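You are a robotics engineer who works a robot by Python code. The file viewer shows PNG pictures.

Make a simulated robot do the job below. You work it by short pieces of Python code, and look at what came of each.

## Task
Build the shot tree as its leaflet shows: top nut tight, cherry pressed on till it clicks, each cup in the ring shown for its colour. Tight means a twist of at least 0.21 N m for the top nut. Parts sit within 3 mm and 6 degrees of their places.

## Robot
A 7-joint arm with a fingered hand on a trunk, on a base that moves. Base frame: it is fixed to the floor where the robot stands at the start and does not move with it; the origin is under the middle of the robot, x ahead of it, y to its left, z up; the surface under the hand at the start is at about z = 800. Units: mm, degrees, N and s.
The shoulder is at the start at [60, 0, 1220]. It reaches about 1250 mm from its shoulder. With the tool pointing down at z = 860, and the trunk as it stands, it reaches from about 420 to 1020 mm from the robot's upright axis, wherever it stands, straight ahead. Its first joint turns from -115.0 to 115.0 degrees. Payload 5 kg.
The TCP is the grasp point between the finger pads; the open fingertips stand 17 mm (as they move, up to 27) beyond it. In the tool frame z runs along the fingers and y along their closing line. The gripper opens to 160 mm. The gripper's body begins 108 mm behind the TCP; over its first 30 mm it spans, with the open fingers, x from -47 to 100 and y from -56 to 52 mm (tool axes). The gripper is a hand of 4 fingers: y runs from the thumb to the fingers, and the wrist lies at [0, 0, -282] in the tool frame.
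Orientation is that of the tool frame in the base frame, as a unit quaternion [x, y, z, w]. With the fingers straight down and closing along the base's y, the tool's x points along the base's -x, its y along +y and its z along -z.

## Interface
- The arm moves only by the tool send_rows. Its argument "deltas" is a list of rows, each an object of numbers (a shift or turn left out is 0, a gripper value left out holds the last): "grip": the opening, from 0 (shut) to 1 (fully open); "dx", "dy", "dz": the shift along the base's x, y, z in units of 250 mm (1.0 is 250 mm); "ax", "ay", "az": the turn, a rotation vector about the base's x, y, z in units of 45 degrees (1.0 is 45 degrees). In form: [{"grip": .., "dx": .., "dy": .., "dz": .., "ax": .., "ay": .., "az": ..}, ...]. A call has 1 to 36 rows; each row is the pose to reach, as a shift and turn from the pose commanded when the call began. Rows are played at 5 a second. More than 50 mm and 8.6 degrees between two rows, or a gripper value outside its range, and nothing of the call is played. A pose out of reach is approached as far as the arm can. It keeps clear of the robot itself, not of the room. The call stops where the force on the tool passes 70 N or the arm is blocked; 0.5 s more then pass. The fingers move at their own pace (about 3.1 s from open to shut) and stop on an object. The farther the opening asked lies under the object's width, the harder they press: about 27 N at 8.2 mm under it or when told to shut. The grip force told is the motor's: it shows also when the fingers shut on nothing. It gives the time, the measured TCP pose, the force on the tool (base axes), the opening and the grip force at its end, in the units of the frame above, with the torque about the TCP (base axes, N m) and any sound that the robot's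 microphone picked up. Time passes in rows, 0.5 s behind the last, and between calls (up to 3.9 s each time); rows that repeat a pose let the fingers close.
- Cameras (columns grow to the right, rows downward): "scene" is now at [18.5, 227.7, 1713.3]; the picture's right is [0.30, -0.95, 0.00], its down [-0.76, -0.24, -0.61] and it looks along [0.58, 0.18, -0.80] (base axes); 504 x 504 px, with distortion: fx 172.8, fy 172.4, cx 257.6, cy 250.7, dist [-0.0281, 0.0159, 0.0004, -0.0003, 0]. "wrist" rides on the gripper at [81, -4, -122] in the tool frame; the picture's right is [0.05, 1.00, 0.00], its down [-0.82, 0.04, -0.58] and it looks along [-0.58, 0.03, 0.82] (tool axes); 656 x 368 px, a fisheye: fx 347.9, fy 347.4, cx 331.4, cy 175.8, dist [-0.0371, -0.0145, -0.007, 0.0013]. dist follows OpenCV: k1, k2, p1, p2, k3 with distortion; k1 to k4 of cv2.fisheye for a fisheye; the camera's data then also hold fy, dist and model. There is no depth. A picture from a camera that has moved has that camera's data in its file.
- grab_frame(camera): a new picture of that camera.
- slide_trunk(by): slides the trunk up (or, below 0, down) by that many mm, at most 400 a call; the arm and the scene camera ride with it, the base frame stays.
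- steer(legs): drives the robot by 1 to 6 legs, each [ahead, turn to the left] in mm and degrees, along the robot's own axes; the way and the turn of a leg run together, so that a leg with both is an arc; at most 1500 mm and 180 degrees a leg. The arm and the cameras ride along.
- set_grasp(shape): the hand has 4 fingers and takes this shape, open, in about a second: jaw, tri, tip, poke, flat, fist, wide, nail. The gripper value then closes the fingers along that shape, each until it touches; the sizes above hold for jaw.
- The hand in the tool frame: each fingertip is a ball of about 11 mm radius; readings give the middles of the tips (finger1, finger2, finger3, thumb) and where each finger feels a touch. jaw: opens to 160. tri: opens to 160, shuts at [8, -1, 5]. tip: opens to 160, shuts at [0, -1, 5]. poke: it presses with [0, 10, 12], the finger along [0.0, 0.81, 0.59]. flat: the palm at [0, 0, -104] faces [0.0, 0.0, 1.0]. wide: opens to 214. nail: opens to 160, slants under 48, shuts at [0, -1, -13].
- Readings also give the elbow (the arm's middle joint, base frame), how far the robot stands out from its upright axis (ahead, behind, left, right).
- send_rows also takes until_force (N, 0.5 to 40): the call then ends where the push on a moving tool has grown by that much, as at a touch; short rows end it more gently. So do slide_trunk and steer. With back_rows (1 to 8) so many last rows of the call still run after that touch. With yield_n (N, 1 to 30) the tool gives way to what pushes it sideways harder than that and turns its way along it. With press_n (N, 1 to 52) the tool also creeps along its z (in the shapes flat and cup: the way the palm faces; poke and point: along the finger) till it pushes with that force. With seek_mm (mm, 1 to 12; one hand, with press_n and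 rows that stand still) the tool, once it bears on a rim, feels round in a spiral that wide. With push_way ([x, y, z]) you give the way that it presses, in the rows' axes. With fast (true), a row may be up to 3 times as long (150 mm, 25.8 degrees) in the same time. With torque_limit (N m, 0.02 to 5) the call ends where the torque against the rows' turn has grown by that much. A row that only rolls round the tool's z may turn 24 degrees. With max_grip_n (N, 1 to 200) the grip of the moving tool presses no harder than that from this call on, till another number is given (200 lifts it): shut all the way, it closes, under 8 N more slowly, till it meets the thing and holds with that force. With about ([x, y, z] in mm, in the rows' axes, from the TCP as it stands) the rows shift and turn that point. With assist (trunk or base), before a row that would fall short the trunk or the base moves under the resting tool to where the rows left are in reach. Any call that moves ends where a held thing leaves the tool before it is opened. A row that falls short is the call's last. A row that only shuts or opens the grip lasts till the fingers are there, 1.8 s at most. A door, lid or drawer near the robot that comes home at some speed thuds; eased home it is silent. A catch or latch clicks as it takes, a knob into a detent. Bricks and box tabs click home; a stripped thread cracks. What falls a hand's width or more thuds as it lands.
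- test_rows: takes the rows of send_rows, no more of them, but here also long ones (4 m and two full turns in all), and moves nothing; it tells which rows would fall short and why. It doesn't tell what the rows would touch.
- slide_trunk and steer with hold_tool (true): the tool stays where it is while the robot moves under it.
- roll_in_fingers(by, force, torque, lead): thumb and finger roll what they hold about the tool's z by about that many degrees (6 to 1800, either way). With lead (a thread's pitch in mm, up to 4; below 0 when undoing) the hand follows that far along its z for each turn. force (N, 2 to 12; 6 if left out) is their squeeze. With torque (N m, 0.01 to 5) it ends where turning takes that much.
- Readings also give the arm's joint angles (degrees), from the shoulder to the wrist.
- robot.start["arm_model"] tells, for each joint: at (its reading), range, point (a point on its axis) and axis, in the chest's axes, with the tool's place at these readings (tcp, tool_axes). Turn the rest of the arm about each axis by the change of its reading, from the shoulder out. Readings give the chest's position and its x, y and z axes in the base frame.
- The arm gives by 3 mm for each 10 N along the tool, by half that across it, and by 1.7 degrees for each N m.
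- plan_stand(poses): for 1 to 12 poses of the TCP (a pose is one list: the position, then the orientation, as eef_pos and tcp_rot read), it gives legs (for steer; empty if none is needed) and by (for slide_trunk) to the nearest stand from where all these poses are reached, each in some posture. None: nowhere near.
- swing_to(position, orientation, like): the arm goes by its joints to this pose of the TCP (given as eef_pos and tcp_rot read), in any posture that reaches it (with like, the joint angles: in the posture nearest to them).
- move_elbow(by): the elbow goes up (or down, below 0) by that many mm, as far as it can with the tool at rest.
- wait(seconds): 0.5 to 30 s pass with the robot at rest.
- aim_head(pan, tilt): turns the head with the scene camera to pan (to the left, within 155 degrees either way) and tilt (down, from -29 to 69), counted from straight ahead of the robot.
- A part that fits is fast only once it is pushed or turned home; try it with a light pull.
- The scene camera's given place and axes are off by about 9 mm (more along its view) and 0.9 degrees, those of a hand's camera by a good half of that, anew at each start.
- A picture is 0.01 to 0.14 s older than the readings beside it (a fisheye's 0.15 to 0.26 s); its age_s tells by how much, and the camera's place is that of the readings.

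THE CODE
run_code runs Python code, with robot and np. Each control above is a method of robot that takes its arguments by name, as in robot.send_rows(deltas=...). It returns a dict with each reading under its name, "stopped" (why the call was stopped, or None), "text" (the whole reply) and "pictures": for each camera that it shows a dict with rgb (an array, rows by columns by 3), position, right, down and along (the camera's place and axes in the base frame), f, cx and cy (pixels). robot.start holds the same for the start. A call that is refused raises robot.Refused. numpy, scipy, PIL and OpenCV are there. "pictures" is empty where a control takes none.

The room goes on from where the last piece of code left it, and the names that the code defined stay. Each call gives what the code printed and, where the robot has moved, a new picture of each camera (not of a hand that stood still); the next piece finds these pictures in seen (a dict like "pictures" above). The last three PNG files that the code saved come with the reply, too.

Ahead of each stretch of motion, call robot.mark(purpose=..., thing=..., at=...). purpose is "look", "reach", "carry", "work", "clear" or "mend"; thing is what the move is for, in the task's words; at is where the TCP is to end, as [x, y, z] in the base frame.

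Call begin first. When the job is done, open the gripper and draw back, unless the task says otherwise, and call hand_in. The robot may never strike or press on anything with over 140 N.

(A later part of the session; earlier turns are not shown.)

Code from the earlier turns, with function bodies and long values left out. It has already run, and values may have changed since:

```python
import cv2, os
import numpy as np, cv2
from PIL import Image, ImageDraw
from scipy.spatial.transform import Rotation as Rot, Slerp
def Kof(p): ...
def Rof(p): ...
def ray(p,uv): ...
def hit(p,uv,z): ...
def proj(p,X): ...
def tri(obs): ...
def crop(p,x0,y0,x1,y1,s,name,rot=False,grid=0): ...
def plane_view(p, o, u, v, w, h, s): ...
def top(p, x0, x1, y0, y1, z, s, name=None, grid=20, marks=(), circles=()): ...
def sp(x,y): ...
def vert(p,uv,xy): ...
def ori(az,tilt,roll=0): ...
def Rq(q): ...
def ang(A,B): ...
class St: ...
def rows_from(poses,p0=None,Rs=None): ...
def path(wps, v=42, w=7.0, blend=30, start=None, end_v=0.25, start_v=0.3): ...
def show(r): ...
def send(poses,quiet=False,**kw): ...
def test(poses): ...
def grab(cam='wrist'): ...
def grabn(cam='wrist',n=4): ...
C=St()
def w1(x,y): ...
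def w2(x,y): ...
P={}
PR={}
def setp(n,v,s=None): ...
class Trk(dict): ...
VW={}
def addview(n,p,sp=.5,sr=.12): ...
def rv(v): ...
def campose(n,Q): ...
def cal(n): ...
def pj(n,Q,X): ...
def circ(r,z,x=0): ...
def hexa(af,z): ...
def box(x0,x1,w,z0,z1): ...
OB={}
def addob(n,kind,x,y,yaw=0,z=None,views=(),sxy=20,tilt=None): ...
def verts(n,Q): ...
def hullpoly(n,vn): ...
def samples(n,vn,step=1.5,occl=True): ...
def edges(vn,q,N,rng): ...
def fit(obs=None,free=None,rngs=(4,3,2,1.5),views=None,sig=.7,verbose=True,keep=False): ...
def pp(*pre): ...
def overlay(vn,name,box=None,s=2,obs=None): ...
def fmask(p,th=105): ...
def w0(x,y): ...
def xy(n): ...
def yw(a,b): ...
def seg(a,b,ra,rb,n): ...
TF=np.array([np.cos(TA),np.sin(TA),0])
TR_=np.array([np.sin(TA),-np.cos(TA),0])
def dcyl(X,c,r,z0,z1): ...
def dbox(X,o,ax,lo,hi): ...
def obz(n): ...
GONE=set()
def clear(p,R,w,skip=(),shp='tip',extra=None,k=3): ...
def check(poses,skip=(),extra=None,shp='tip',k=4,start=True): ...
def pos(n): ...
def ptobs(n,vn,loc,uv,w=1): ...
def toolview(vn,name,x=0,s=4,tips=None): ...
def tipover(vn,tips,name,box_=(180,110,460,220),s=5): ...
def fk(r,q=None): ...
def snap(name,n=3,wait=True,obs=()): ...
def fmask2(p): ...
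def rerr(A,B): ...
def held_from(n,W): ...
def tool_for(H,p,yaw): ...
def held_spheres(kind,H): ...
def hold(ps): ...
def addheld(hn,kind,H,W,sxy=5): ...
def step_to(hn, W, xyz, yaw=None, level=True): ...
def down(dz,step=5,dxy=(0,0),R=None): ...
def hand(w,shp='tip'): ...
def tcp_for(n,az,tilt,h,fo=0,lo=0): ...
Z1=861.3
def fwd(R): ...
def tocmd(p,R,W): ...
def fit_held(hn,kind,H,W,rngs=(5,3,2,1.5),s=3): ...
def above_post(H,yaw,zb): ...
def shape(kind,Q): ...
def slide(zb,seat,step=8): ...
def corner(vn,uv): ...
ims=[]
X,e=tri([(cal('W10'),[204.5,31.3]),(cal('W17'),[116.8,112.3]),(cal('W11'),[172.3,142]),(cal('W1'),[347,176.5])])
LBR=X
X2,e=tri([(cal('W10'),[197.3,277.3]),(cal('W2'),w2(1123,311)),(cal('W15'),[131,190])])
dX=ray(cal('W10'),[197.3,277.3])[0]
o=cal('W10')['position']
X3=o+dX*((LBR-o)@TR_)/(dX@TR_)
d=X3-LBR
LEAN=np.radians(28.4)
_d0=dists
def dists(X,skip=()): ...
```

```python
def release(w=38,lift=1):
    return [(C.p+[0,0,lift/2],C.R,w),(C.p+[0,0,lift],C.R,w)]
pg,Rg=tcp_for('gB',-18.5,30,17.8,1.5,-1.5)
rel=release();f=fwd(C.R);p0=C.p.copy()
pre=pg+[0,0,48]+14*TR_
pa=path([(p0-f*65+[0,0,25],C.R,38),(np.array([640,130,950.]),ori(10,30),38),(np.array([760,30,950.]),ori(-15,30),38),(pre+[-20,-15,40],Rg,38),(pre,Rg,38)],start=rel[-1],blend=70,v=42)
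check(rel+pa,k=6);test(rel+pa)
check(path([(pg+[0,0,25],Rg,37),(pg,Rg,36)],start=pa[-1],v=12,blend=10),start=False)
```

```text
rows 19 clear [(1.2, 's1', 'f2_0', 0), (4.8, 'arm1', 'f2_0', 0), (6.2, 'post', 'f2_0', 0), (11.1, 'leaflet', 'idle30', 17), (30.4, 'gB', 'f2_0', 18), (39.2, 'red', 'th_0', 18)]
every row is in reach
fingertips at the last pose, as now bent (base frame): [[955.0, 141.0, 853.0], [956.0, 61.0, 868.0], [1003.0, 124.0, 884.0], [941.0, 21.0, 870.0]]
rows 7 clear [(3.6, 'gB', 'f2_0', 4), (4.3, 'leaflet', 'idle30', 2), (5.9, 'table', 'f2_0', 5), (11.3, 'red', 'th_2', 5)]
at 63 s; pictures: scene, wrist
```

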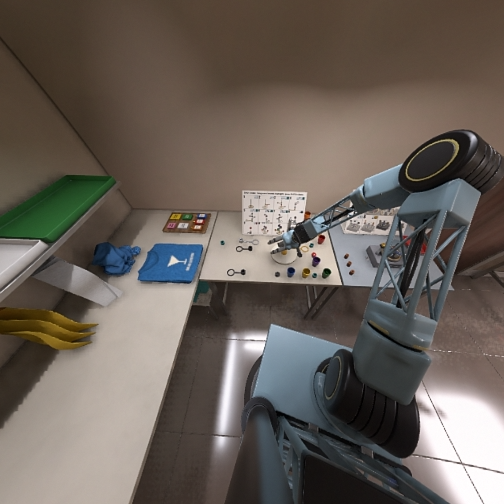

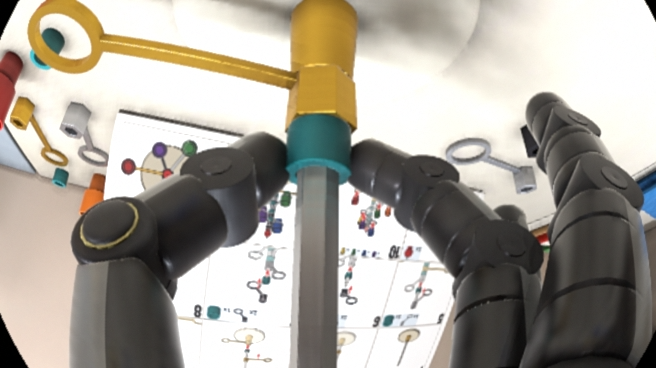

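```python
pre=pg+[0,0,48]+18*TR_
pa=path([(p0-f*65+[0,0,25],C.R,38),(np.array([630,120,950.]),ori(10,30),38),(np.array([760,10,950.]),ori(-15,30),38),(pre+[-25,-28,40],Rg,38),(pre,Rg,38)],start=rel[-1],blend=70,v=42)
check(pa[2:],k=6,start=False)
robot.mark(purpose='clear',thing='first spacer',at=[float(x) for x in p0-f*65+[0,0,25]])
r=send(rel,quiet=True)
robot.mark(purpose='reach',thing='second long (gold) arm',at=[float(x) for x in pg])
r=send(pa)
W18=snap('W18',obs=('gB','sA','sp3','orange'))
fit(rngs=(4,3,2,1.5),views=['W18'],verbose=True);pp('W18','gB','sA','sp3','orange','tab');print(W18['tcp']-W18['cmd'],rerr(W18['R'],W18['cmdR']))
overlay('W18','a.png',s=2)
```

```text
rows 15 clear [(16.2, 'leaflet', 'idle30', 13), (30.2, 'gB', 'f2_0', 13), (39.2, 'post', 'idle-30', 4), (42.0, 'red', 'th_0', 13), (46.5, 'sA', 'idle30', 13), (53.9, 'table', 'f2_0', 13)]
t 68.5 pos [949.2  40.5 873.7] cmd [947.2  39.3 871.7] dR 0.10 F [-0.8, 0.9, 0.8] T [0.01, -0.02, 0.0] w 39.5 ff 0.0 stopped None
  q [13.7, 62.3, 31.8, 84.7, -86.2, 34.2, -1.9] tips [[30.1, 121.9, -13.1], [0.1, 29.3, 5.6], [-29.9, 124.0, -14.5], [-0.9, -32.6, 4.1]]
  > joints allow a turn about the tool's z of: [280.0, -170.0]
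gB/W18 0.27 sA/W18 0.35 orange/W18 0.32
W18.tx=-0.49(0.42) W18.rx=-0.10(0.09) W18.ty=-0.24(0.35) W18.ry=-0.04(0.09) W18.tz=0.19(0.43) W18.rz=0.02(0.09)
gB.x=944.00(0.45) gB.y=57.45(0.42) gB.a=14.94(0.16)
sA.x=918.29(0.46) sA.y=132.32(0.44) sA.a=12.93(0.17)
sp3.x=1120.02(0.82) sp3.y=98.23(0.64)
orange.x=1089.03(0.79) orange.y=167.87(0.64)
tab.z=802.93(1.63)
[2.2 3.1 1.5] [0.1 0.1 0.1]
at 69 s; pictures: scene, wrist, a.png
```

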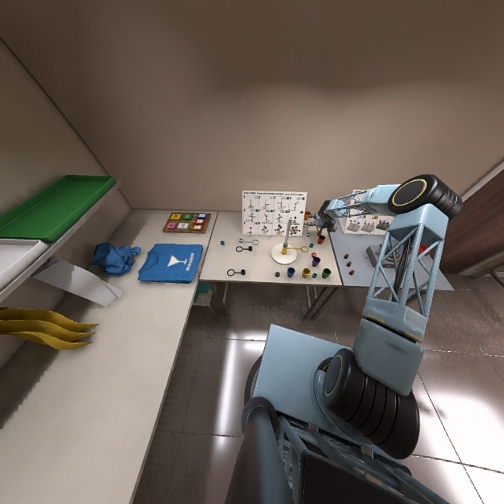

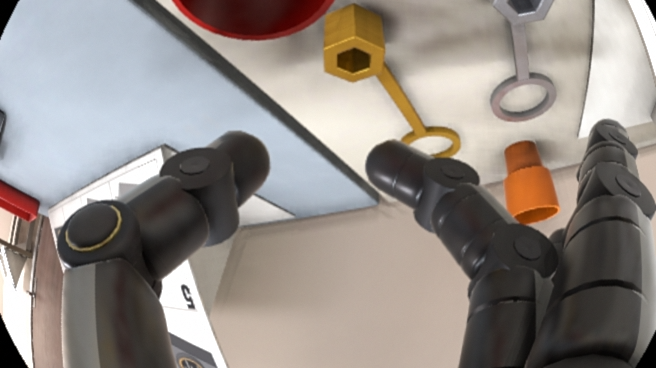

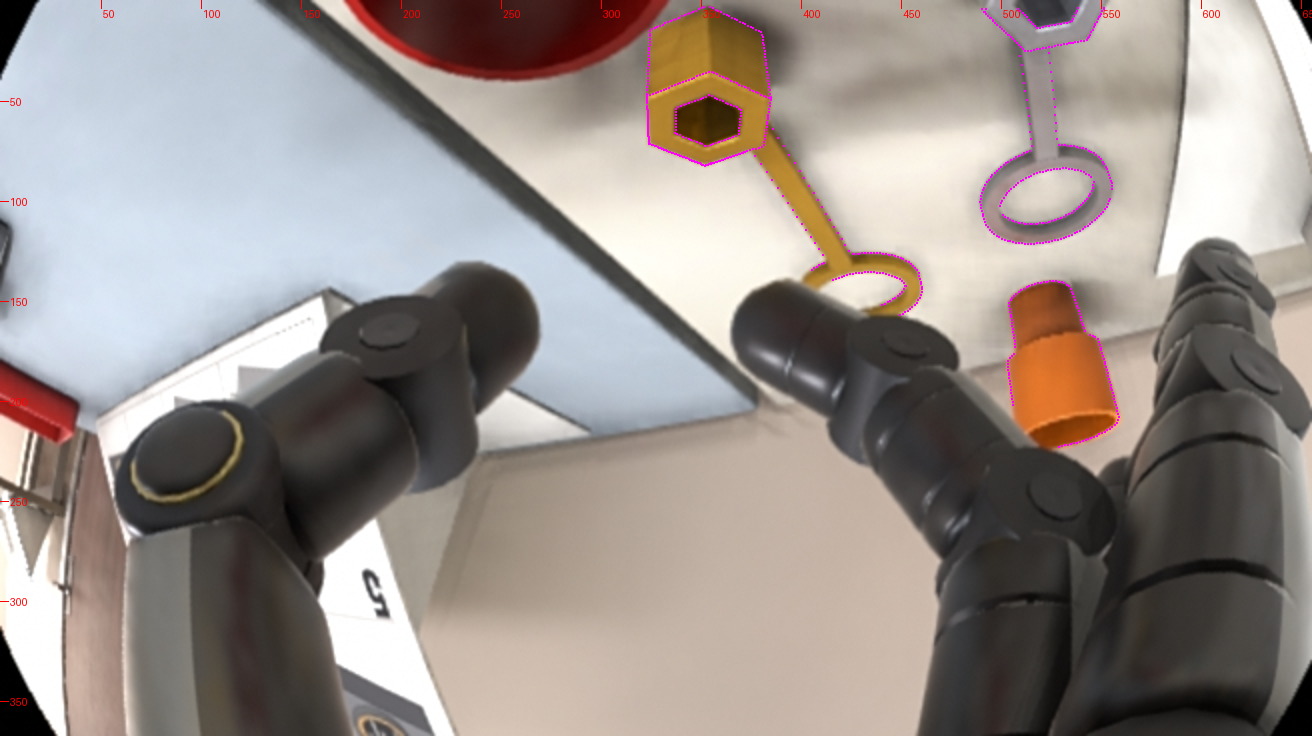

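```python
setp('cw.ty',0,.3)
fit(rngs=(1.5,),views=[],verbose=False);pp('cw','tab','gB')
pg,Rg=tcp_for('gB',-18.5,30,17.8,1.5,-1.5)
pc,Rc=tocmd(pg,Rg,W18)
pa=path([(pc+[0,0,25],Rc,38),(pc,Rc,38)],v=10,blend=10)
r=send(pa,until_force=4)
if not r['stopped']:
    r=send([(C.p,C.R,0)],max_grip_n=16)
    W19=snap('W19',wait=False);print(W19['tcp']-pg)
    overlay('W19','a.png',s=2,obs=['gB','sA'])
```

```text
cw.tx=3.57(0.35) cw.rx=0.56(0.06) cw.ty=0.05(0.29) cw.ry=0.61(0.08) cw.tz=14.37(0.49) cw.rz=0.24(0.06) cw.f=-0.03(0.10)
tab.z=801.56(0.49)
gB.x=944.01(0.44) gB.y=57.51(0.42) gB.a=14.91(0.15)
t 71.8 pos [939.8  53.2 822.8] cmd [940.7  54.3 822.2] dR 0.20 F [-0.2, 0.5, -0.5] T [0.0, 0.0, -0.02] w 39.5 ff 0.2 stopped None
  q [11.2, 65.5, 29.1, 84.6, -91.4, 32.5, 4.9] tips [[30.1, 121.9, -13.1], [0.1, 29.3, 5.6], [-29.9, 124.0, -14.5], [-0.9, -32.6, 4.1]]
  > joints allow a turn about the tool's z of: [170.0, -170.0]
t 73.2 pos [939.7  53.1 822.6] cmd [940.7  54.3 822.2] dR 0.20 F [0.2, 0.9, -0.4] T [0.0, -0.02, -0.01] w 22.5 ff 15.4 stopped None
  q [11.2, 65.5, 29.1, 84.6, -91.4, 32.5, 4.9] tips [[30.2, 115.0, -5.9], [0.0, 20.2, 6.3], [-30.2, 119.4, -10.4], [-0.3, -24.1, 5.0]]
  > mean force: [0.05, 0.09, 0.11]
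  > touch: [-, [-1.1, 12.7, 6.5], -, [1.5, -13.8, 3.0]]
  > joints allow a turn about the tool's z of: [170.0, -170.0]
[-2.  -1.3 -1.8]
at 73 s; pictures: scene, wrist, a.png
```

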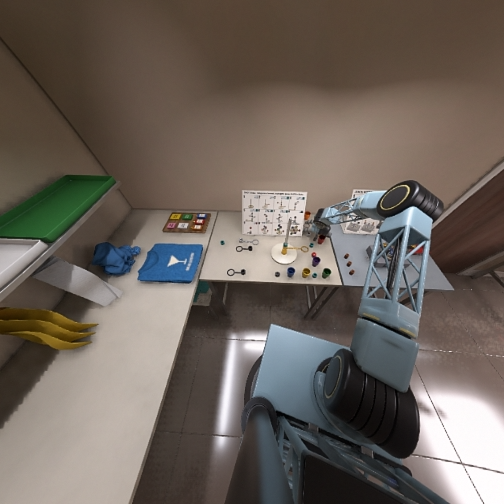

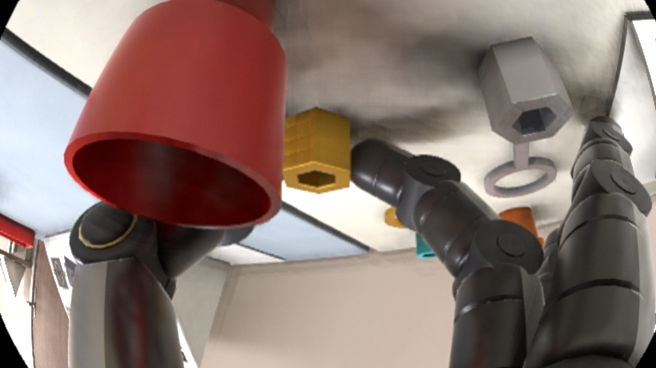

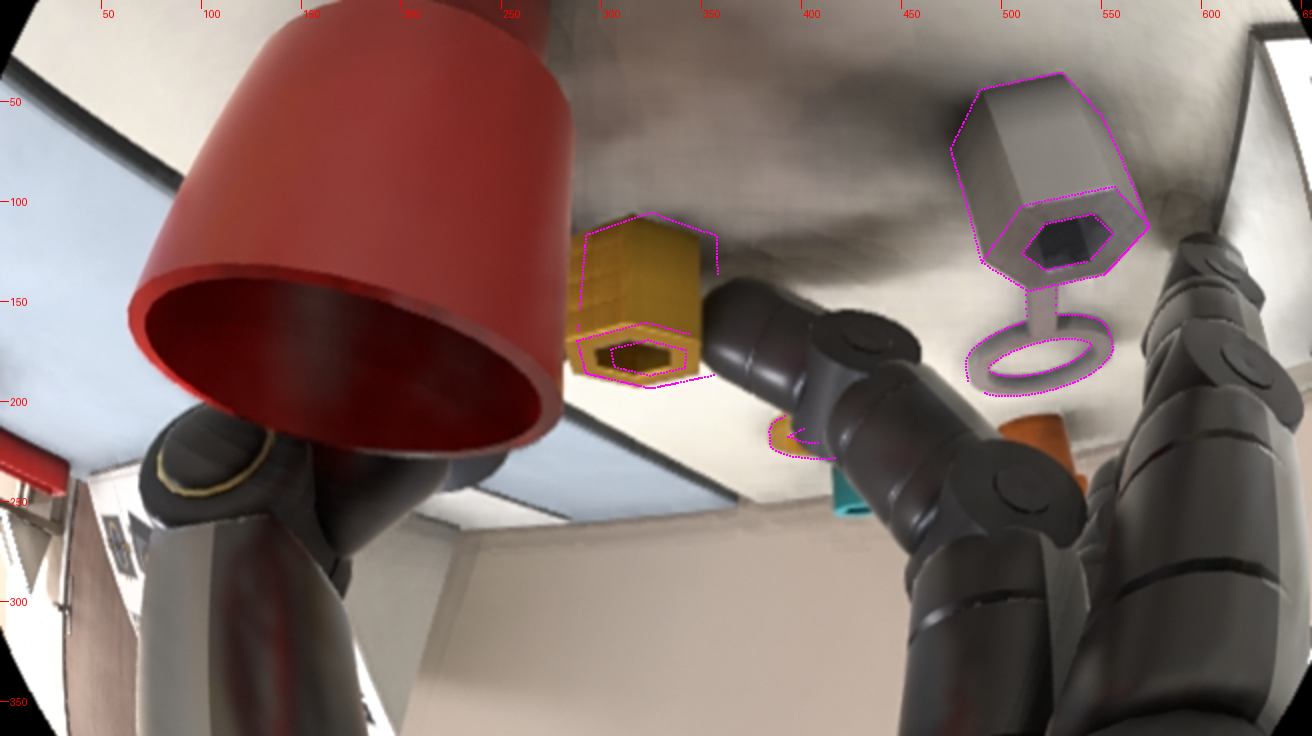

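```python
H=held_from('gB',W19);H=(H[0]+[0,-3,0],H[1]);print(H[0])
GONE.add('gB')
pt_,Rt_=above_post(H,104.5,1130)
p0=C.p.copy();sl=Slerp([0,1],Rot.from_matrix([C.R,Rt_]))
pa=path([(p0+[0,-3,28],C.R,22),(p0+[-20,-35,110],C.R,22),(np.array([810,90,1130.]),sl([.35]).as_matrix()[0],22),(pt_+[10,-45,32],sl([.9]).as_matrix()[0],22),(pt_,Rt_,22)],blend=60,v=42)
check(pa,extra=held_spheres('gold',H),shp='grip',k=7);test(pa)
robot.mark(purpose='carry',thing='second long (gold) arm onto the post',at=[float(pt_[0]),float(pt_[1]),928.])
r=send(hold(pa));C.g=22
W20=snap('W20',obs=('post',));print(W20['tcp']-W20['cmd'],rerr(W20['R'],W20['cmdR']))
addheld('h20','gold',H,W20,3)
overlay('W20','a.png',s=2)
```

```text
[ 8.  -0.6 18.8]
rows 20 clear [(-7.0, 'sA', 'gidle30', 0), (-6.3, 'table', 'gidle30', 0), (5.4, 'post', 'held', 19), (7.0, 'leaflet', 'idle30', 1), (10.5, 'red', 'th_1', 0), (21.6, 'sp3', 'held', 0), (43.7, 'orange', 'held', 0)]
every row is in reach
fingertips at the last pose, as now bent (base frame): [[588.0, 272.0, 1140.0], [687.0, 272.0, 1144.0], [599.0, 321.0, 1173.0], [728.0, 257.0, 1146.0]]
t 77.7 pos [ 706.1  262.7 1150.5] cmd [ 704.2  262.6 1148.3] dR 0.23 F [-0.5, 1.4, -1.2] T [0.01, -0.02, 0.01] w 22.0 ff 16.2 stopped None
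  q [41.4, 58.3, 84.8, 107.5, -53.5, 47.0, -103.7] tips [[30.2, 105.7, 0.3], [0.0, 20.2, 6.3], [-29.9, 94.7, 4.5], [-0.2, -23.2, 3.5]]
  > touch: [-, [-0.5, 13.8, 6.0], -, [0.9, -14.9, 3.0]]
  > joints allow a turn about the tool's z of: [350.0, -80.0]
[2.2 0.5 1.7] [ 0.2 -0.1  0.2]
at 78 s; pictures: scene, wrist, a.png
```

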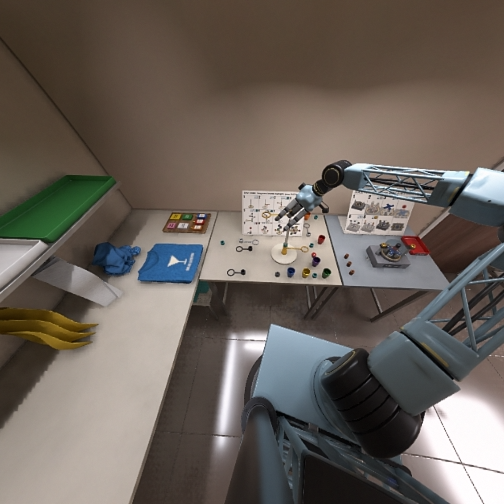

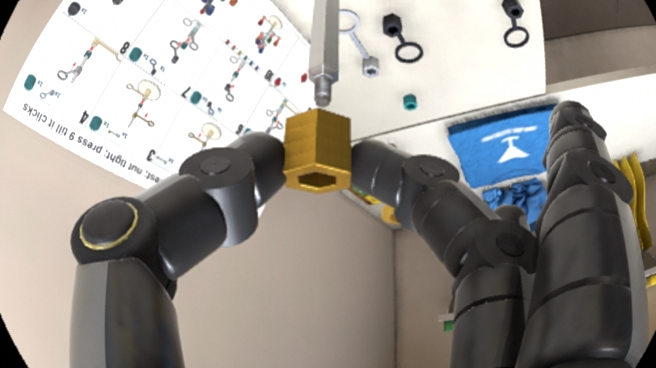

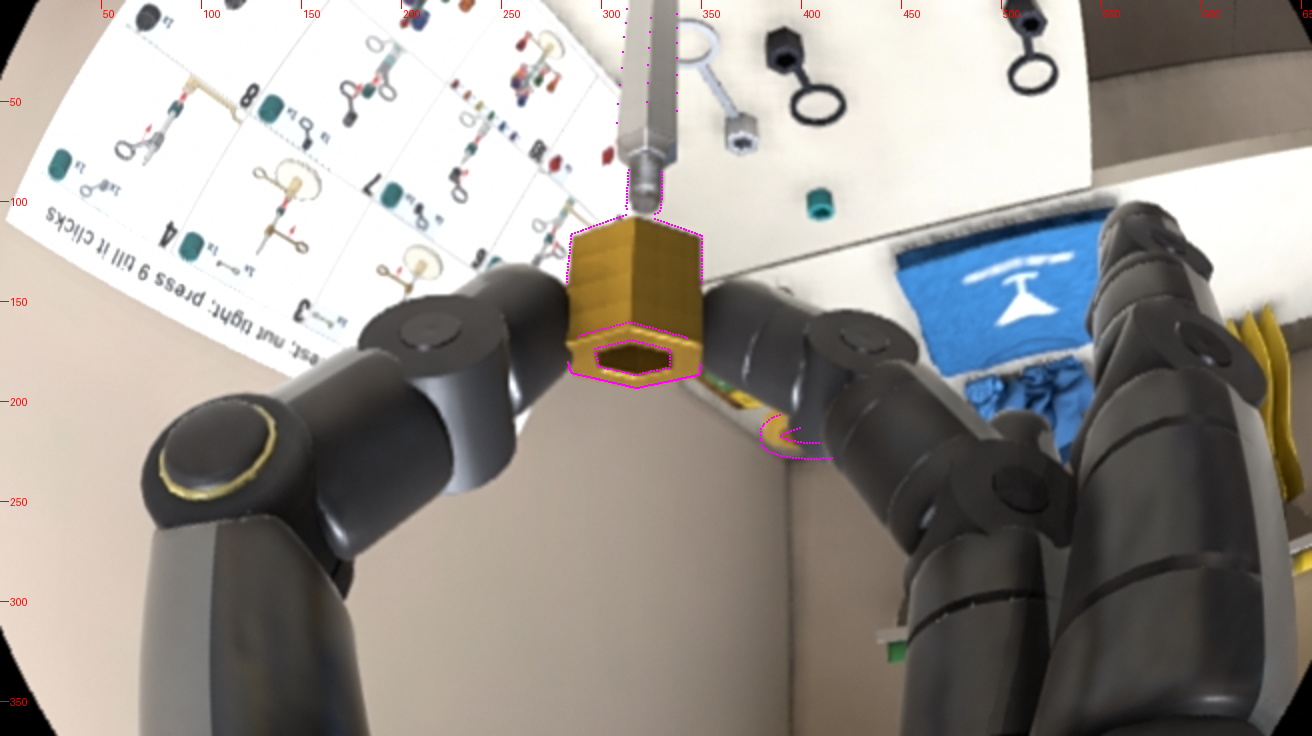

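```python
print(C.r['elbow'],C.r['wrist_force'])
for n in('sB','bA','bB','sp5'): OB[n]['views'].append('W20')
fit(rngs=(3,2,1.5),views=['W20']);pp('cw','W20','post','h20','bB','sp5');print(held_from('h20',W20)[0])
overlay('W20','a.png',(260,0,420,240),5)
```

```text
[407.4, -248.6, 1479.9] [-0.1, -0.3, 0.0]
sB/W20 0.41 bA/W20 0.38 bB/W20 0.35 sp5/W20 0.46 post/W20 0.42 h20/W20 0.41
cw.tx=3.45(0.32) cw.rx=0.54(0.05) cw.ty=0.06(0.29) cw.ry=0.64(0.08) cw.tz=14.23(0.46) cw.rz=0.24(0.06) cw.f=-0.01(0.09)
W20.tx=-0.20(0.33) W20.rx=-0.03(0.07) W20.ty=0.26(0.36) W20.ry=0.04(0.06) W20.tz=-0.10(0.45) W20.rz=0.03(0.08)
post.af=13.77(0.11) post.z=297.98(3.00) post.x=706.77(0.41) post.y=265.26(0.37) post.a=-15.62(0.28)
h20.x=708.10(0.49) h20.y=266.03(0.78) h20.a=105.05(0.46) h20.z=1130.03(0.62) h20.u=-1.00(0.30) h20.v=0.10(0.56)
bB.x=492.94(0.82) bB.y=469.98(0.79) bB.a=104.06(0.40)
sp5.x=671.26(0.96) sp5.y=685.08(1.12)
[ 7.4 -0.6 19.2]
at 78 s; pictures: a.png
```

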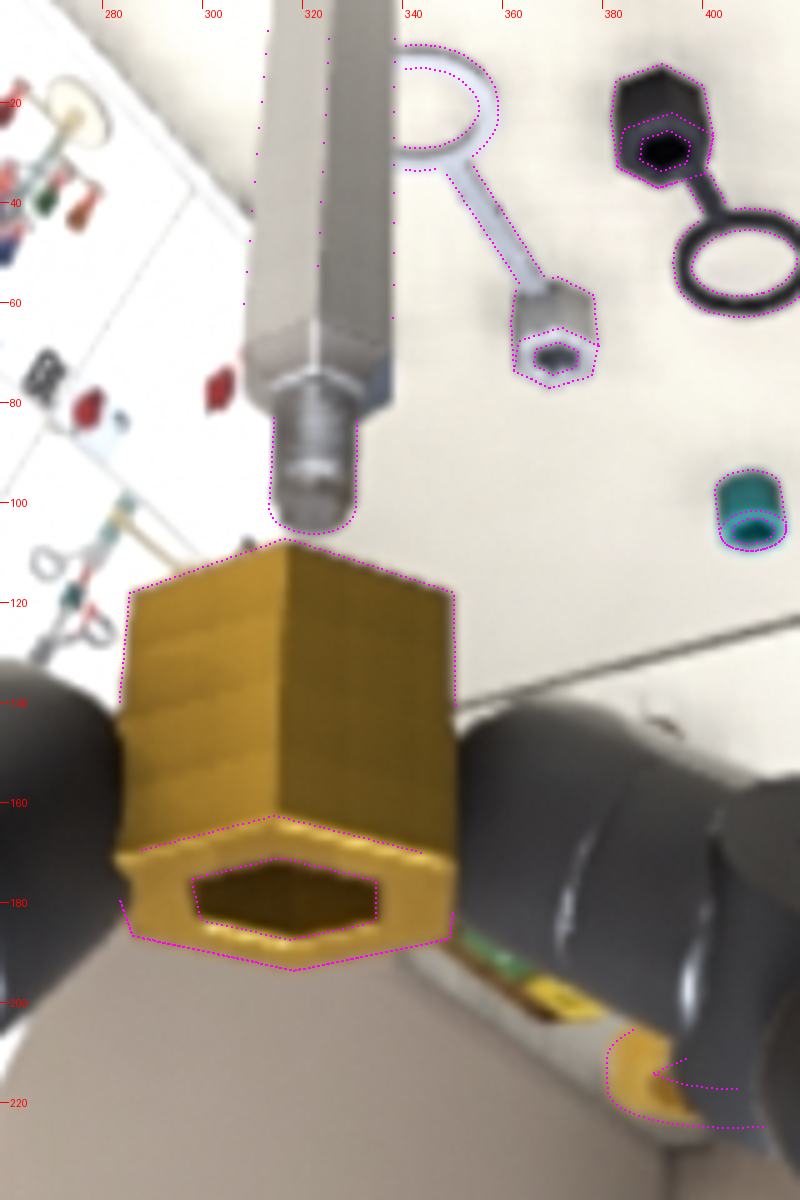

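```python
def thread(hn,W,yaw,seat,zst=1112):
    p,R=step_to(hn,W,[P['post.x'],P['post.y'],zst],yaw);dz=C.p[2]-p[2]
    r=send([(np.r_[p[:2],C.p[2]-dz*u],R,None) for u in(.25,.65,1)],quiet=True)
    z0=C.p[2];n=min(36,zst-seat-8)
    r=send(down(n,4),until_force=5,yield_n=1.2)
    zb=zst-(z0-C.p[2])
    if r['stopped']: print('stopped with bottom at',zb);return r
    return slide(zb,seat)
r=thread('h20',W20,104.4,Z1+44)
H=held_from('h20',W20)
W21=snap('W21');addheld('h21','gold',H,W21,2);print(pos('h21'),P['h21.a'],C.r['elbow'])
overlay('W21','a.png',s=2,obs=['h21','post','arm1','s1'])
```

```text
t 81.5 pos [ 705.1  262.7 1095.8] cmd [ 705.1  262.7 1095.8] dR 0.00 F [1.0, -0.7, -1.0] T [0.02, 0.06, 0.01] w 22.0 ff 16.5 stopped None
  q [40.6, 60.4, 80.4, 110.1, -57.7, 41.8, -101.3] tips [[30.2, 105.7, 0.3], [0.0, 20.2, 6.3], [-29.9, 94.7, 4.5], [-0.2, -23.2, 3.5]]
  > touch: [-, [-0.1, 12.3, 6.4], -, [1.4, -13.9, 3.0]]
  > joints allow a turn about the tool's z of: [360.0, -80.0]
t 86.1 pos [704.  262.5 930.5] cmd [704.  262.5 930.5] dR 0.00 F [1.1, 0.9, -0.7] T [0.0, 0.01, -0.03] w 22.0 ff 16.2 stopped None
  q [33.8, 65.9, 63.5, 111.5, -69.8, 27.3, -96.4] tips [[30.2, 105.7, 0.3], [0.0, 20.2, 6.3], [-29.9, 94.7, 4.5], [-0.2, -23.2, 3.5]]
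  > touch: [-, [-0.1, 11.8, 6.4], -, [1.2, -13.7, 4.6]]
  > joints allow a turn about the tool's z of: [360.0, -80.0]
t 87.3 pos [704.2 262.6 925.7] cmd [704.2 262.6 925.7] dR 0.00 F [0.5, 0.8, 1.4] T [0.01, 0.05, -0.01] w 22.4 ff 16.3 stopped stopped in row 4: the force on the tool changed by as much as was asked; the commanded pose now lies on the row's line, as far along as the tool got
  q [33.5, 66.0, 62.9, 111.4, -70.2, 26.8, -96.2] tips [[30.2, 105.7, 0.3], [0.0, 20.2, 6.3], [-29.9, 94.7, 4.5], [-0.2, -23.2, 3.5]]
  > touch: [-, [0.0, 11.9, 5.8], -, [1.2, -13.4, 4.2]]
  > joints allow a turn about the tool's z of: [360.0, -80.0]
  > stopped in row 4: the force on the tool changed by as much as was asked; the commanded pose now lies on the row's line, as far along as the tool got
went 170.0999999999999 bottom at 907.4906555506664 expected 905.3
[706.4 264.9 904.8] 104.21009321328438 [466.6, -225.1, 1405.7]
at 88 s; pictures: scene, wrist, a.png
```

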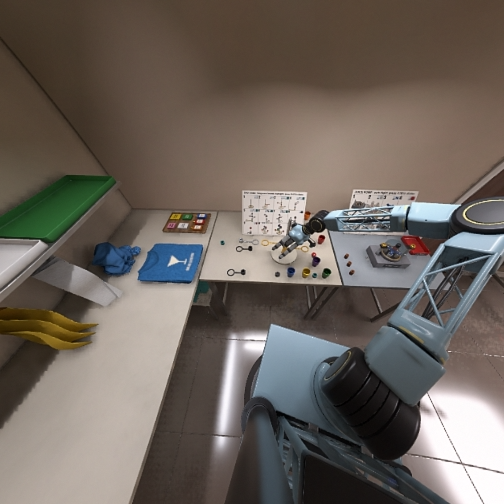

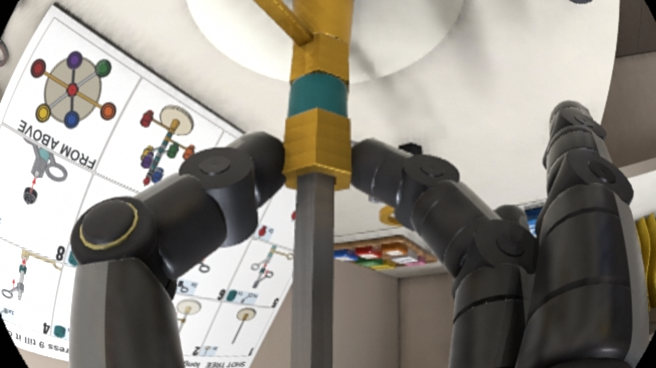

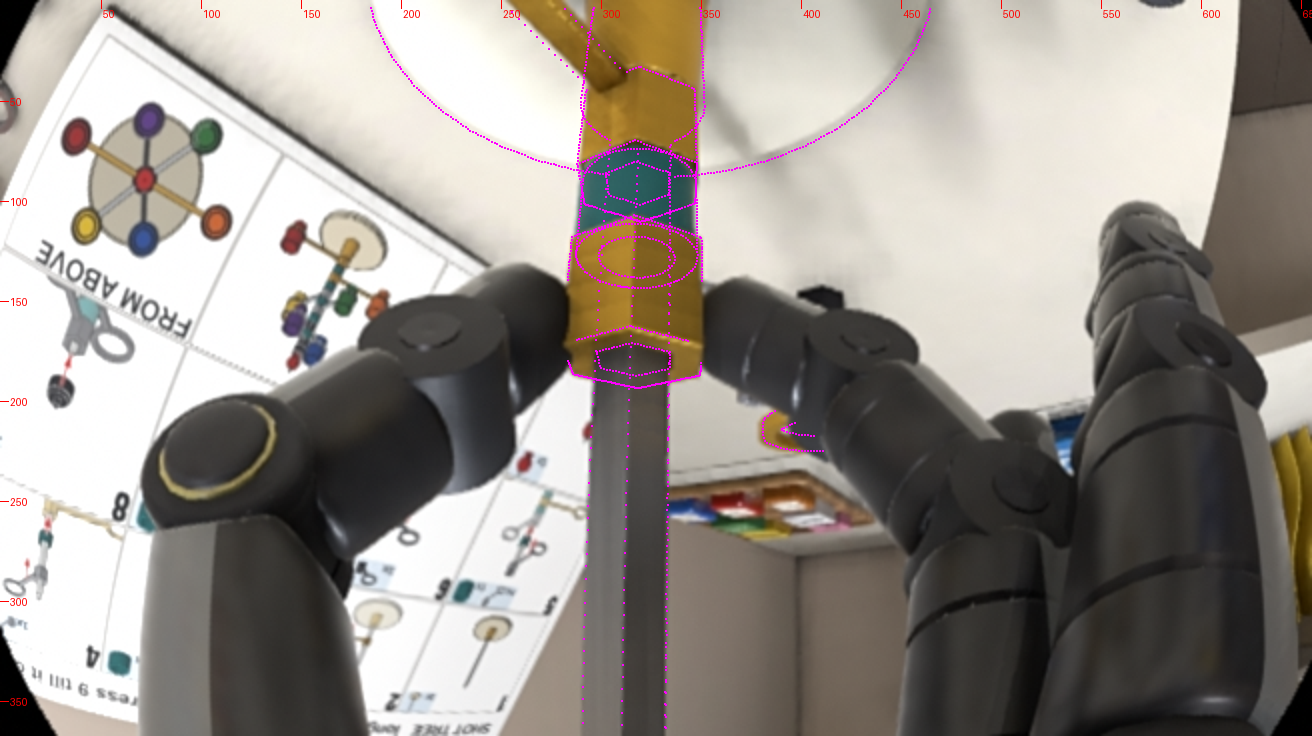

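```python
GONE.discard('arm2');setp('arm2.z',905,1)
for n in('h15','h16','h17','h20','h21'): OB[n]['views']=[]
for az in range(-30,140,15):
    p,R=tcp_for('sp2',az,30,16.8);print('sp2',az,clear(p,R,36,skip=('sp2','table'),shp='grip'))
for az in (39,43,47):
    p,R=tcp_for('sA',az,30,17.5);print('sA',az,clear(p,R,35,skip=('sA','sp2','table'),shp='grip'),clear(p,R,35,skip=('sA','sp2','table')))
```

```text
sp2 -30 [(-3.7, 'leaflet', 'idle-30'), (1.7, 'arm1', 'cam'), (16.6, 'cherry', 'th_1')]
sp2 -15 [(9.8, 'arm1', 'cam'), (13.6, 'leaflet', 'gidle-30'), (15.2, 'purple', 'cam')]
sp2 0 [(-7.3, 'arm1', 'gidle30'), (-2.3, 'post', 'idle30'), (6.9, 'purple', 'cam')]
sp2 15 [(-14.1, 'arm1', 'gidle30'), (-5.7, 'post', 'gidle30'), (6.9, 'purple', 'cam')]
sp2 30 [(-14.1, 'arm1', 'gidle30'), (-4.4, 'post', 'idle30'), (4.3, 'red', 'th_1')]
sp2 45 [(-10.0, 'red', 'th_1'), (-6.1, 'arm1', 'idle30'), (7.1, 'post', 'idle30')]
sp2 60 [(-18.3, 'red', 'th_1'), (-13.3, 'arm1', 'gidle-30'), (-7.2, 'cherry', 'gidle30')]
sp2 75 [(-19.3, 'cherry', 'gidle30'), (-15.9, 'red', 'th_1'), (-13.3, 'arm1', 'gidle-30')]
sp2 90 [(-14.4, 'cherry', 'gidle30'), (-7.0, 'red', 'th_1'), (-6.6, 'purple', 'idle30')]
sp2 105 [(-4.8, 'cherry', 'gidle-30'), (-4.1, 'purple', 'idle-30'), (8.6, 'red', 'th_2')]
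sp2 120 [(-14.3, 'cherry', 'gidle-30'), (-0.1, 'purple', 'idle-30'), (22.2, 'red', 'th_2')]
sp2 135 [(1.6, 'cherry', 'gidle-30'), (24.0, 'red', 'gidle30'), (26.2, 'purple', 'gidle-30')]
sA 39 [(1.8, 'leaflet', 'gidle-30'), (18.8, 'red', 'cam'), (24.4, 'post', 'idle30')] [(8.4, 'leaflet', 'f2_0'), (18.8, 'red', 'cam'), (24.4, 'post', 'idle30')]
sA 43 [(7.7, 'leaflet', 'gidle-30'), (17.4, 'red', 'cam'), (24.1, 'post', 'idle30')] [(10.3, 'leaflet', 'f2_0'), (17.4, 'red', 'cam'), (24.1, 'post', 'idle30')]
sA 47 [(12.0, 'leaflet', 'f2_0'), (16.9, 'red', 'cam'), (25.1, 'post', 'idle30')] [(12.0, 'leaflet', 'f2_0'), (16.9, 'red', 'cam'), (25.1, 'post', 'idle30')]
at 88 s; pictures: none, as the robot has not moved
```

```python
pp('sp1','green','yellow','purple')
for az in range(75,135,8):
    p,R=tcp_for('sp1',az,30,16.8);print('sp1',az,clear(p,R,36,skip=('sp1','table'),shp='grip'))
p,R=tcp_for('sA',45,30,17.5);print(clear(p,R,35,skip=('sA','table'),shp='grip',k=5))
for t in(0,15,25):
  for az in range(-60,180,20):
    p,R=tcp_for('sp2',az,t,15);GONE.discard('arm3');GONE.discard('arm4');c=clear(p,R,36,skip=('sp2','table','sA'),shp='grip',k=2);GONE.update(['arm3','arm4'])
    if c[0][0]>8: print('sp2',t,az,c)
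```

```text
sp1.x=595.27(0.42) sp1.y=56.62(0.48)
green.x=612.52(0.35) green.y=-1.42(0.38)
yellow.x=580.38(0.41) yellow.y=111.60(0.49)
purple.x=677.87(0.31) purple.y=64.22(0.35)
sp1 75 [(0.0, 'green', 'th_1'), (17.6, 'yellow', 'f2_0'), (19.7, 'purple', 'th_1')]
sp1 83 [(7.9, 'green', 'th_1'), (12.5, 'purple', 'th_1'), (21.7, 'yellow', 'f2_0')]
sp1 91 [(4.5, 'purple', 'th_1'), (15.6, 'green', 'th_1'), (25.6, 'yellow', 'f2_0')]
sp1 99 [(-3.6, 'purple', 'th_1'), (22.6, 'green', 'th_2'), (29.5, 'yellow', 'f2_0')]
sp1 107 [(-9.8, 'purple', 'th_1'), (27.0, 'green', 'gidle30'), (31.6, 'yellow', 'th_0')]
sp1 115 [(-12.2, 'purple', 'th_1'), (19.7, 'green', 'gidle30'), (27.8, 'yellow', 'th_0')]
sp1 123 [(-11.9, 'purple', 'th_1'), (12.2, 'green', 'gidle30'), (23.9, 'yellow', 'th_0')]
sp1 131 [(-10.4, 'purple', 'th_1'), (5.6, 'green', 'gidle30'), (19.9, 'yellow', 'th_0')]
[(10.6, 'leaflet', 'gidle-30'), (17.1, 'red', 'cam'), (24.5, 'post', 'idle30'), (31.3, 'sp2', 'gidle30'), (42.0, 'arm1', 'idle30')]
sp2 0 0 [(9.9, 'post', 'gidle30'), (12.2, 'red', 'th_1')]
sp2 0 160 [(18.5, 'red', 'gidle30'), (27.2, 'cherry', 'gidle-30')]
sp2 25 140 [(8.1, 'cherry', 'gidle-30'), (21.2, 'red', 'gidle30')]
at 88 s; pictures: none, as the robot has not moved
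```

```python
pg,Rg=tcp_for('sp1',86,30,16.8)
rel=release();f=fwd(C.R);p0=C.p.copy()
pre=pg+[0,0,52]
pa=path([(p0-f*70+[0,0,18],C.R,38),(pre+[8,5,65],Rg,37),(pre,Rg,37)],start=rel[-1],blend=60,v=38)
check(rel+pa,k=6);test(rel+pa);check(path([(pg,Rg,37)],start=pa[-1],v=14),start=False)
robot.mark(purpose='clear',thing='second long (gold) arm',at=[float(x) for x in p0-f*70+[0,0,18]])
r=send(rel,quiet=True)
robot.mark(purpose='reach',thing='second spacer',at=[float(x) for x in pg])
r=send(pa)
W22=snap('W22',obs=('sp1','yellow','blue'))
fit(rngs=(4,3,2,1.5),views=['W22'],verbose=True);pp('W22','sp1','yellow','blue');print(W22['tcp']-W22['cmd'],rerr(W22['R'],W22['cmdR']))
overlay('W22','a.png',s=2,obs=['sp1','yellow','blue','green','purple','nut'])
```

```text
rows 13 clear [(-0.6, 'arm2', 'th_0', 0), (6.1, 'post', 'th_0', 0), (9.6, 's1', 'th_0', 0), (22.3, 'purple', 'th_0', 12), (23.7, 'yellow', 'f2_0', 12), (25.4, 'green', 'th_0', 12)]
every row is in reach
fingertips at the last pose, as now bent (base frame): [[487.0, 35.0, 859.0], [574.0, 58.0, 869.0], [501.0, 88.0, 886.0], [617.0, 54.0, 871.0]]
rows 7 clear [(4.9, 'table', 'f2_0', 5), (6.4, 'sp1', 'th_0', 4), (9.3, 'purple', 'th_1', 5), (10.9, 'green', 'th_1', 5)]
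t 92.2 pos [594.7  54.2 876.1] cmd [594.1  54.2 874.8] dR 0.47 F [0.5, 0.6, -0.4] T [-0.01, 0.02, 0.02] w 37.2 ff 0.0 stopped None
  q [61.4, 75.1, 66.8, 122.0, -65.7, 38.0, -133.8] tips [[29.7, 125.4, -15.1], [0.3, 29.4, 6.0], [-30.3, 121.7, -11.5], [0.0, -31.2, 4.0]]
  > joints allow a turn about the tool's z of: [360.0, -40.0]
sp1/W22 0.50 yellow/W22 0.33 blue/W22 0.38
W22.tx=-0.54(0.35) W22.rx=0.09(0.08) W22.ty=-0.40(0.34) W22.ry=-0.07(0.09) W22.tz=0.33(0.38) W22.rz=-0.04(0.10)
sp1.x=595.09(0.37) sp1.y=56.50(0.41)
yellow.x=580.15(0.39) yellow.y=111.63(0.44)
blue.x=559.48(0.46) blue.y=197.12(0.60)
[ 1.1 -0.4  2.9] [ 0.1  0.3 -0.1]
at 93 s; pictures: scene, wrist, a.png
```

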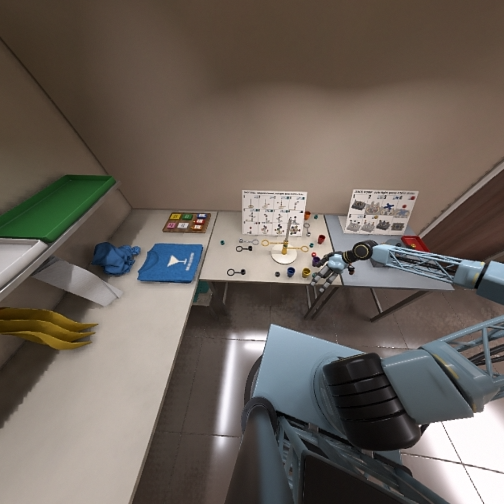

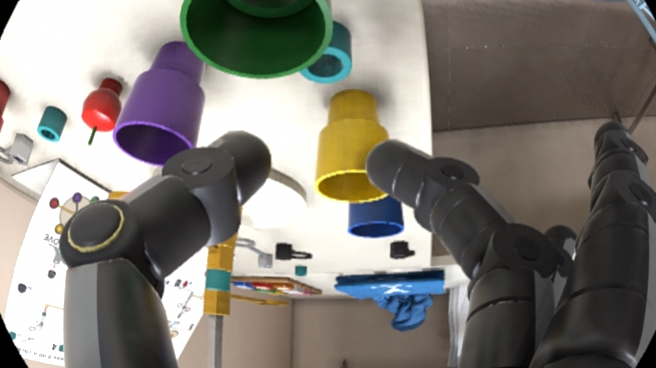

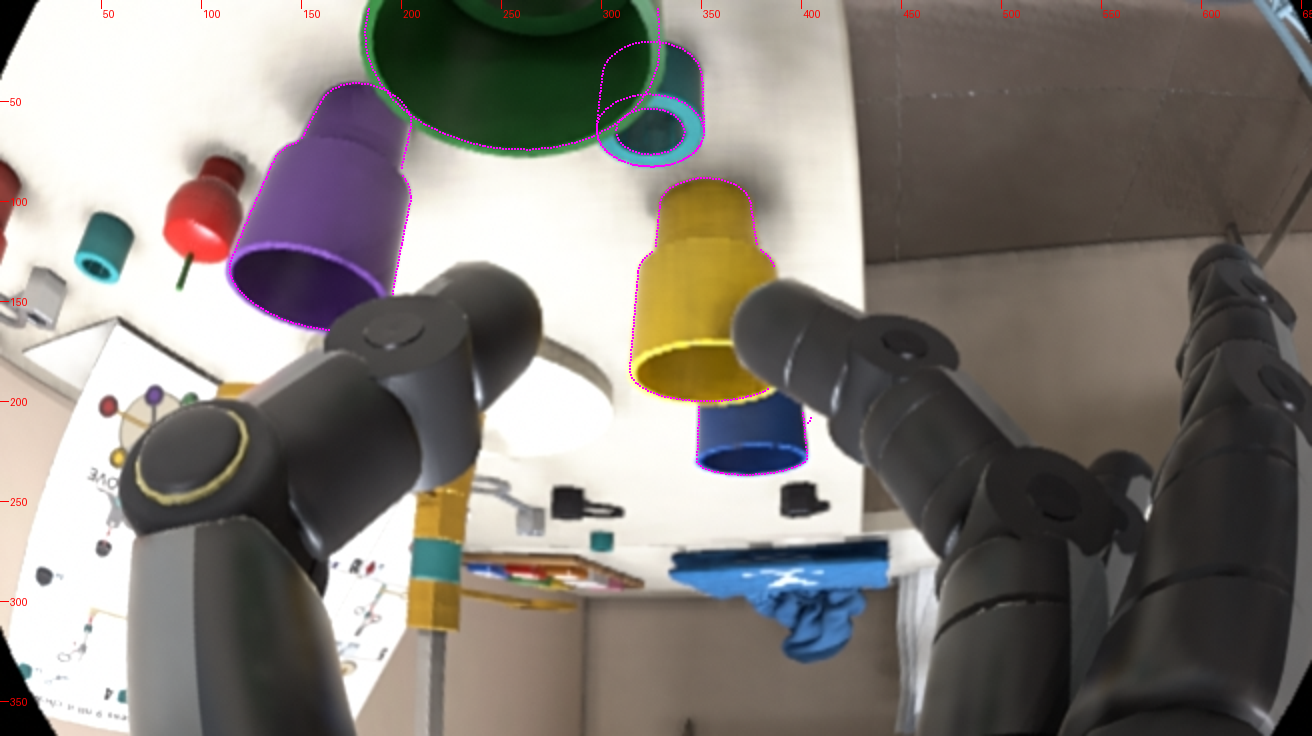

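```python
print(C.r['elbow'])
def pick(n,az,tilt,h,W,w,fo=0,lo=0,via=None,force=16,v=14,guard=4):
    pg,Rg=tcp_for(n,az,tilt,h,fo,lo);pc,Rc=tocmd(pg,Rg,W)
    wps=([(pc+via,Rc,w)] if via is not None else [])+[(pc,Rc,w)]
    r=send(path(wps,v=v,blend=10),until_force=guard)
    if r['stopped']: return False
    r=send([(C.p,C.R,0)],max_grip_n=force);C.g=r['gripper_width'];return True
if pick('sp1',86,30,16.8,W22,37):
    W23=snap('W23',wait=False,n=1);H=held_from('sp1',W23);print(H[0]);H=(H[0]*[1,0,1],H[1]);GONE.add('sp1')
    pt_,Rt_=above_post(H,-36,1128);p0=C.p.copy();sl=Slerp([0,1],Rot.from_matrix([C.R,Rt_]))
    pa=path([(p0+[0,0,70],C.R,22),(np.array([640,150,1110.]),sl([.6]).as_matrix()[0],22),(pt_+[-14,-25,24],Rt_,22),(pt_,Rt_,22)],blend=50,v=42)
    check(pa,extra=held_spheres('sp',H),shp='grip',k=7)
    if min(C.r['finger_force'],99)>4:
        robot.mark(purpose='carry',thing='second spacer onto the post',at=[float(pt_[0]),float(pt_[1]),948.])
        r=send(hold(pa));C.g=22
        W24=snap('W24',obs=('post',));addheld('h24','sp',H,W24,3);PR['h24.u']=(0,2);PR['h24.v']=(0,2)
        overlay('W24','a.png',(260,0,420,240),5)
```

```text
[330.6, -406.5, 1328.4]
t 95.6 pos [592.1  54.  820.6] cmd [592.8  54.4 820.1] dR 0.31 F [0.4, 0.2, -0.5] T [-0.02, 0.03, -0.01] w 37.2 ff 0.0 stopped None
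  q [59.5, 78.5, 61.5, 120.5, -71.0, 34.6, -133.2] tips [[29.7, 125.4, -15.1], [0.3, 29.4, 6.0], [-30.3, 121.7, -11.5], [0.0, -31.2, 4.0]]
  > joints allow a turn about the tool's z of: [360.0, -40.0]
t 97.2 pos [592.1  54.  820.6] cmd [592.8  54.4 820.1] dR 0.31 F [-0.7, -0.2, 0.4] T [0.01, -0.01, -0.01] w 21.1 ff 16.4 stopped None
  q [59.5, 78.5, 61.5, 120.5, -71.0, 34.6, -133.1] tips [[30.0, 112.0, -5.3], [-0.3, 19.9, 4.7], [-29.9, 108.9, -3.0], [-0.4, -21.8, 3.8]]
  > mean force: [-0.05, -0.06, 0.28]
  > touch: [-, [1.5, 11.6, 4.7], -, [-1.0, -11.4, 3.6]]
  > joints allow a turn about the tool's z of: [360.0, -40.0]
[ 7.5 -1.9 17.7]
rows 14 clear [(-8.8, 'table', 'gidle30', 0), (3.2, 'post', 'held', 13), (8.4, 'green', 'th_1', 0), (11.4, 'purple', 'th_1', 0), (18.7, 'yellow', 'held', 2), (79.7, 'cherry', 'th_1', 0), (87.6, 'bush0', 'cam', 0)]
t 100.5 pos [ 704.4  262.1 1145.2] cmd [ 703.9  262.7 1145.1] dR 0.27 F [0.6, 0.4, -0.4] T [0.06, 0.0, 0.01] w 20.6 ff 16.1 stopped None
  q [38.1, 42.8, 73.8, 113.3, -53.5, 32.7, -78.7] tips [[29.7, 93.8, 4.4], [-0.3, 19.9, 4.7], [-30.0, 95.5, 4.4], [0.4, -21.1, 3.9]]
  > touch: [-, [1.0, 12.2, 4.4], -, [-1.0, -12.2, 3.1]]
  > joints allow a turn about the tool's z of: [340.0, -110.0]
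at 101 s; pictures: scene, wrist, a.png
```

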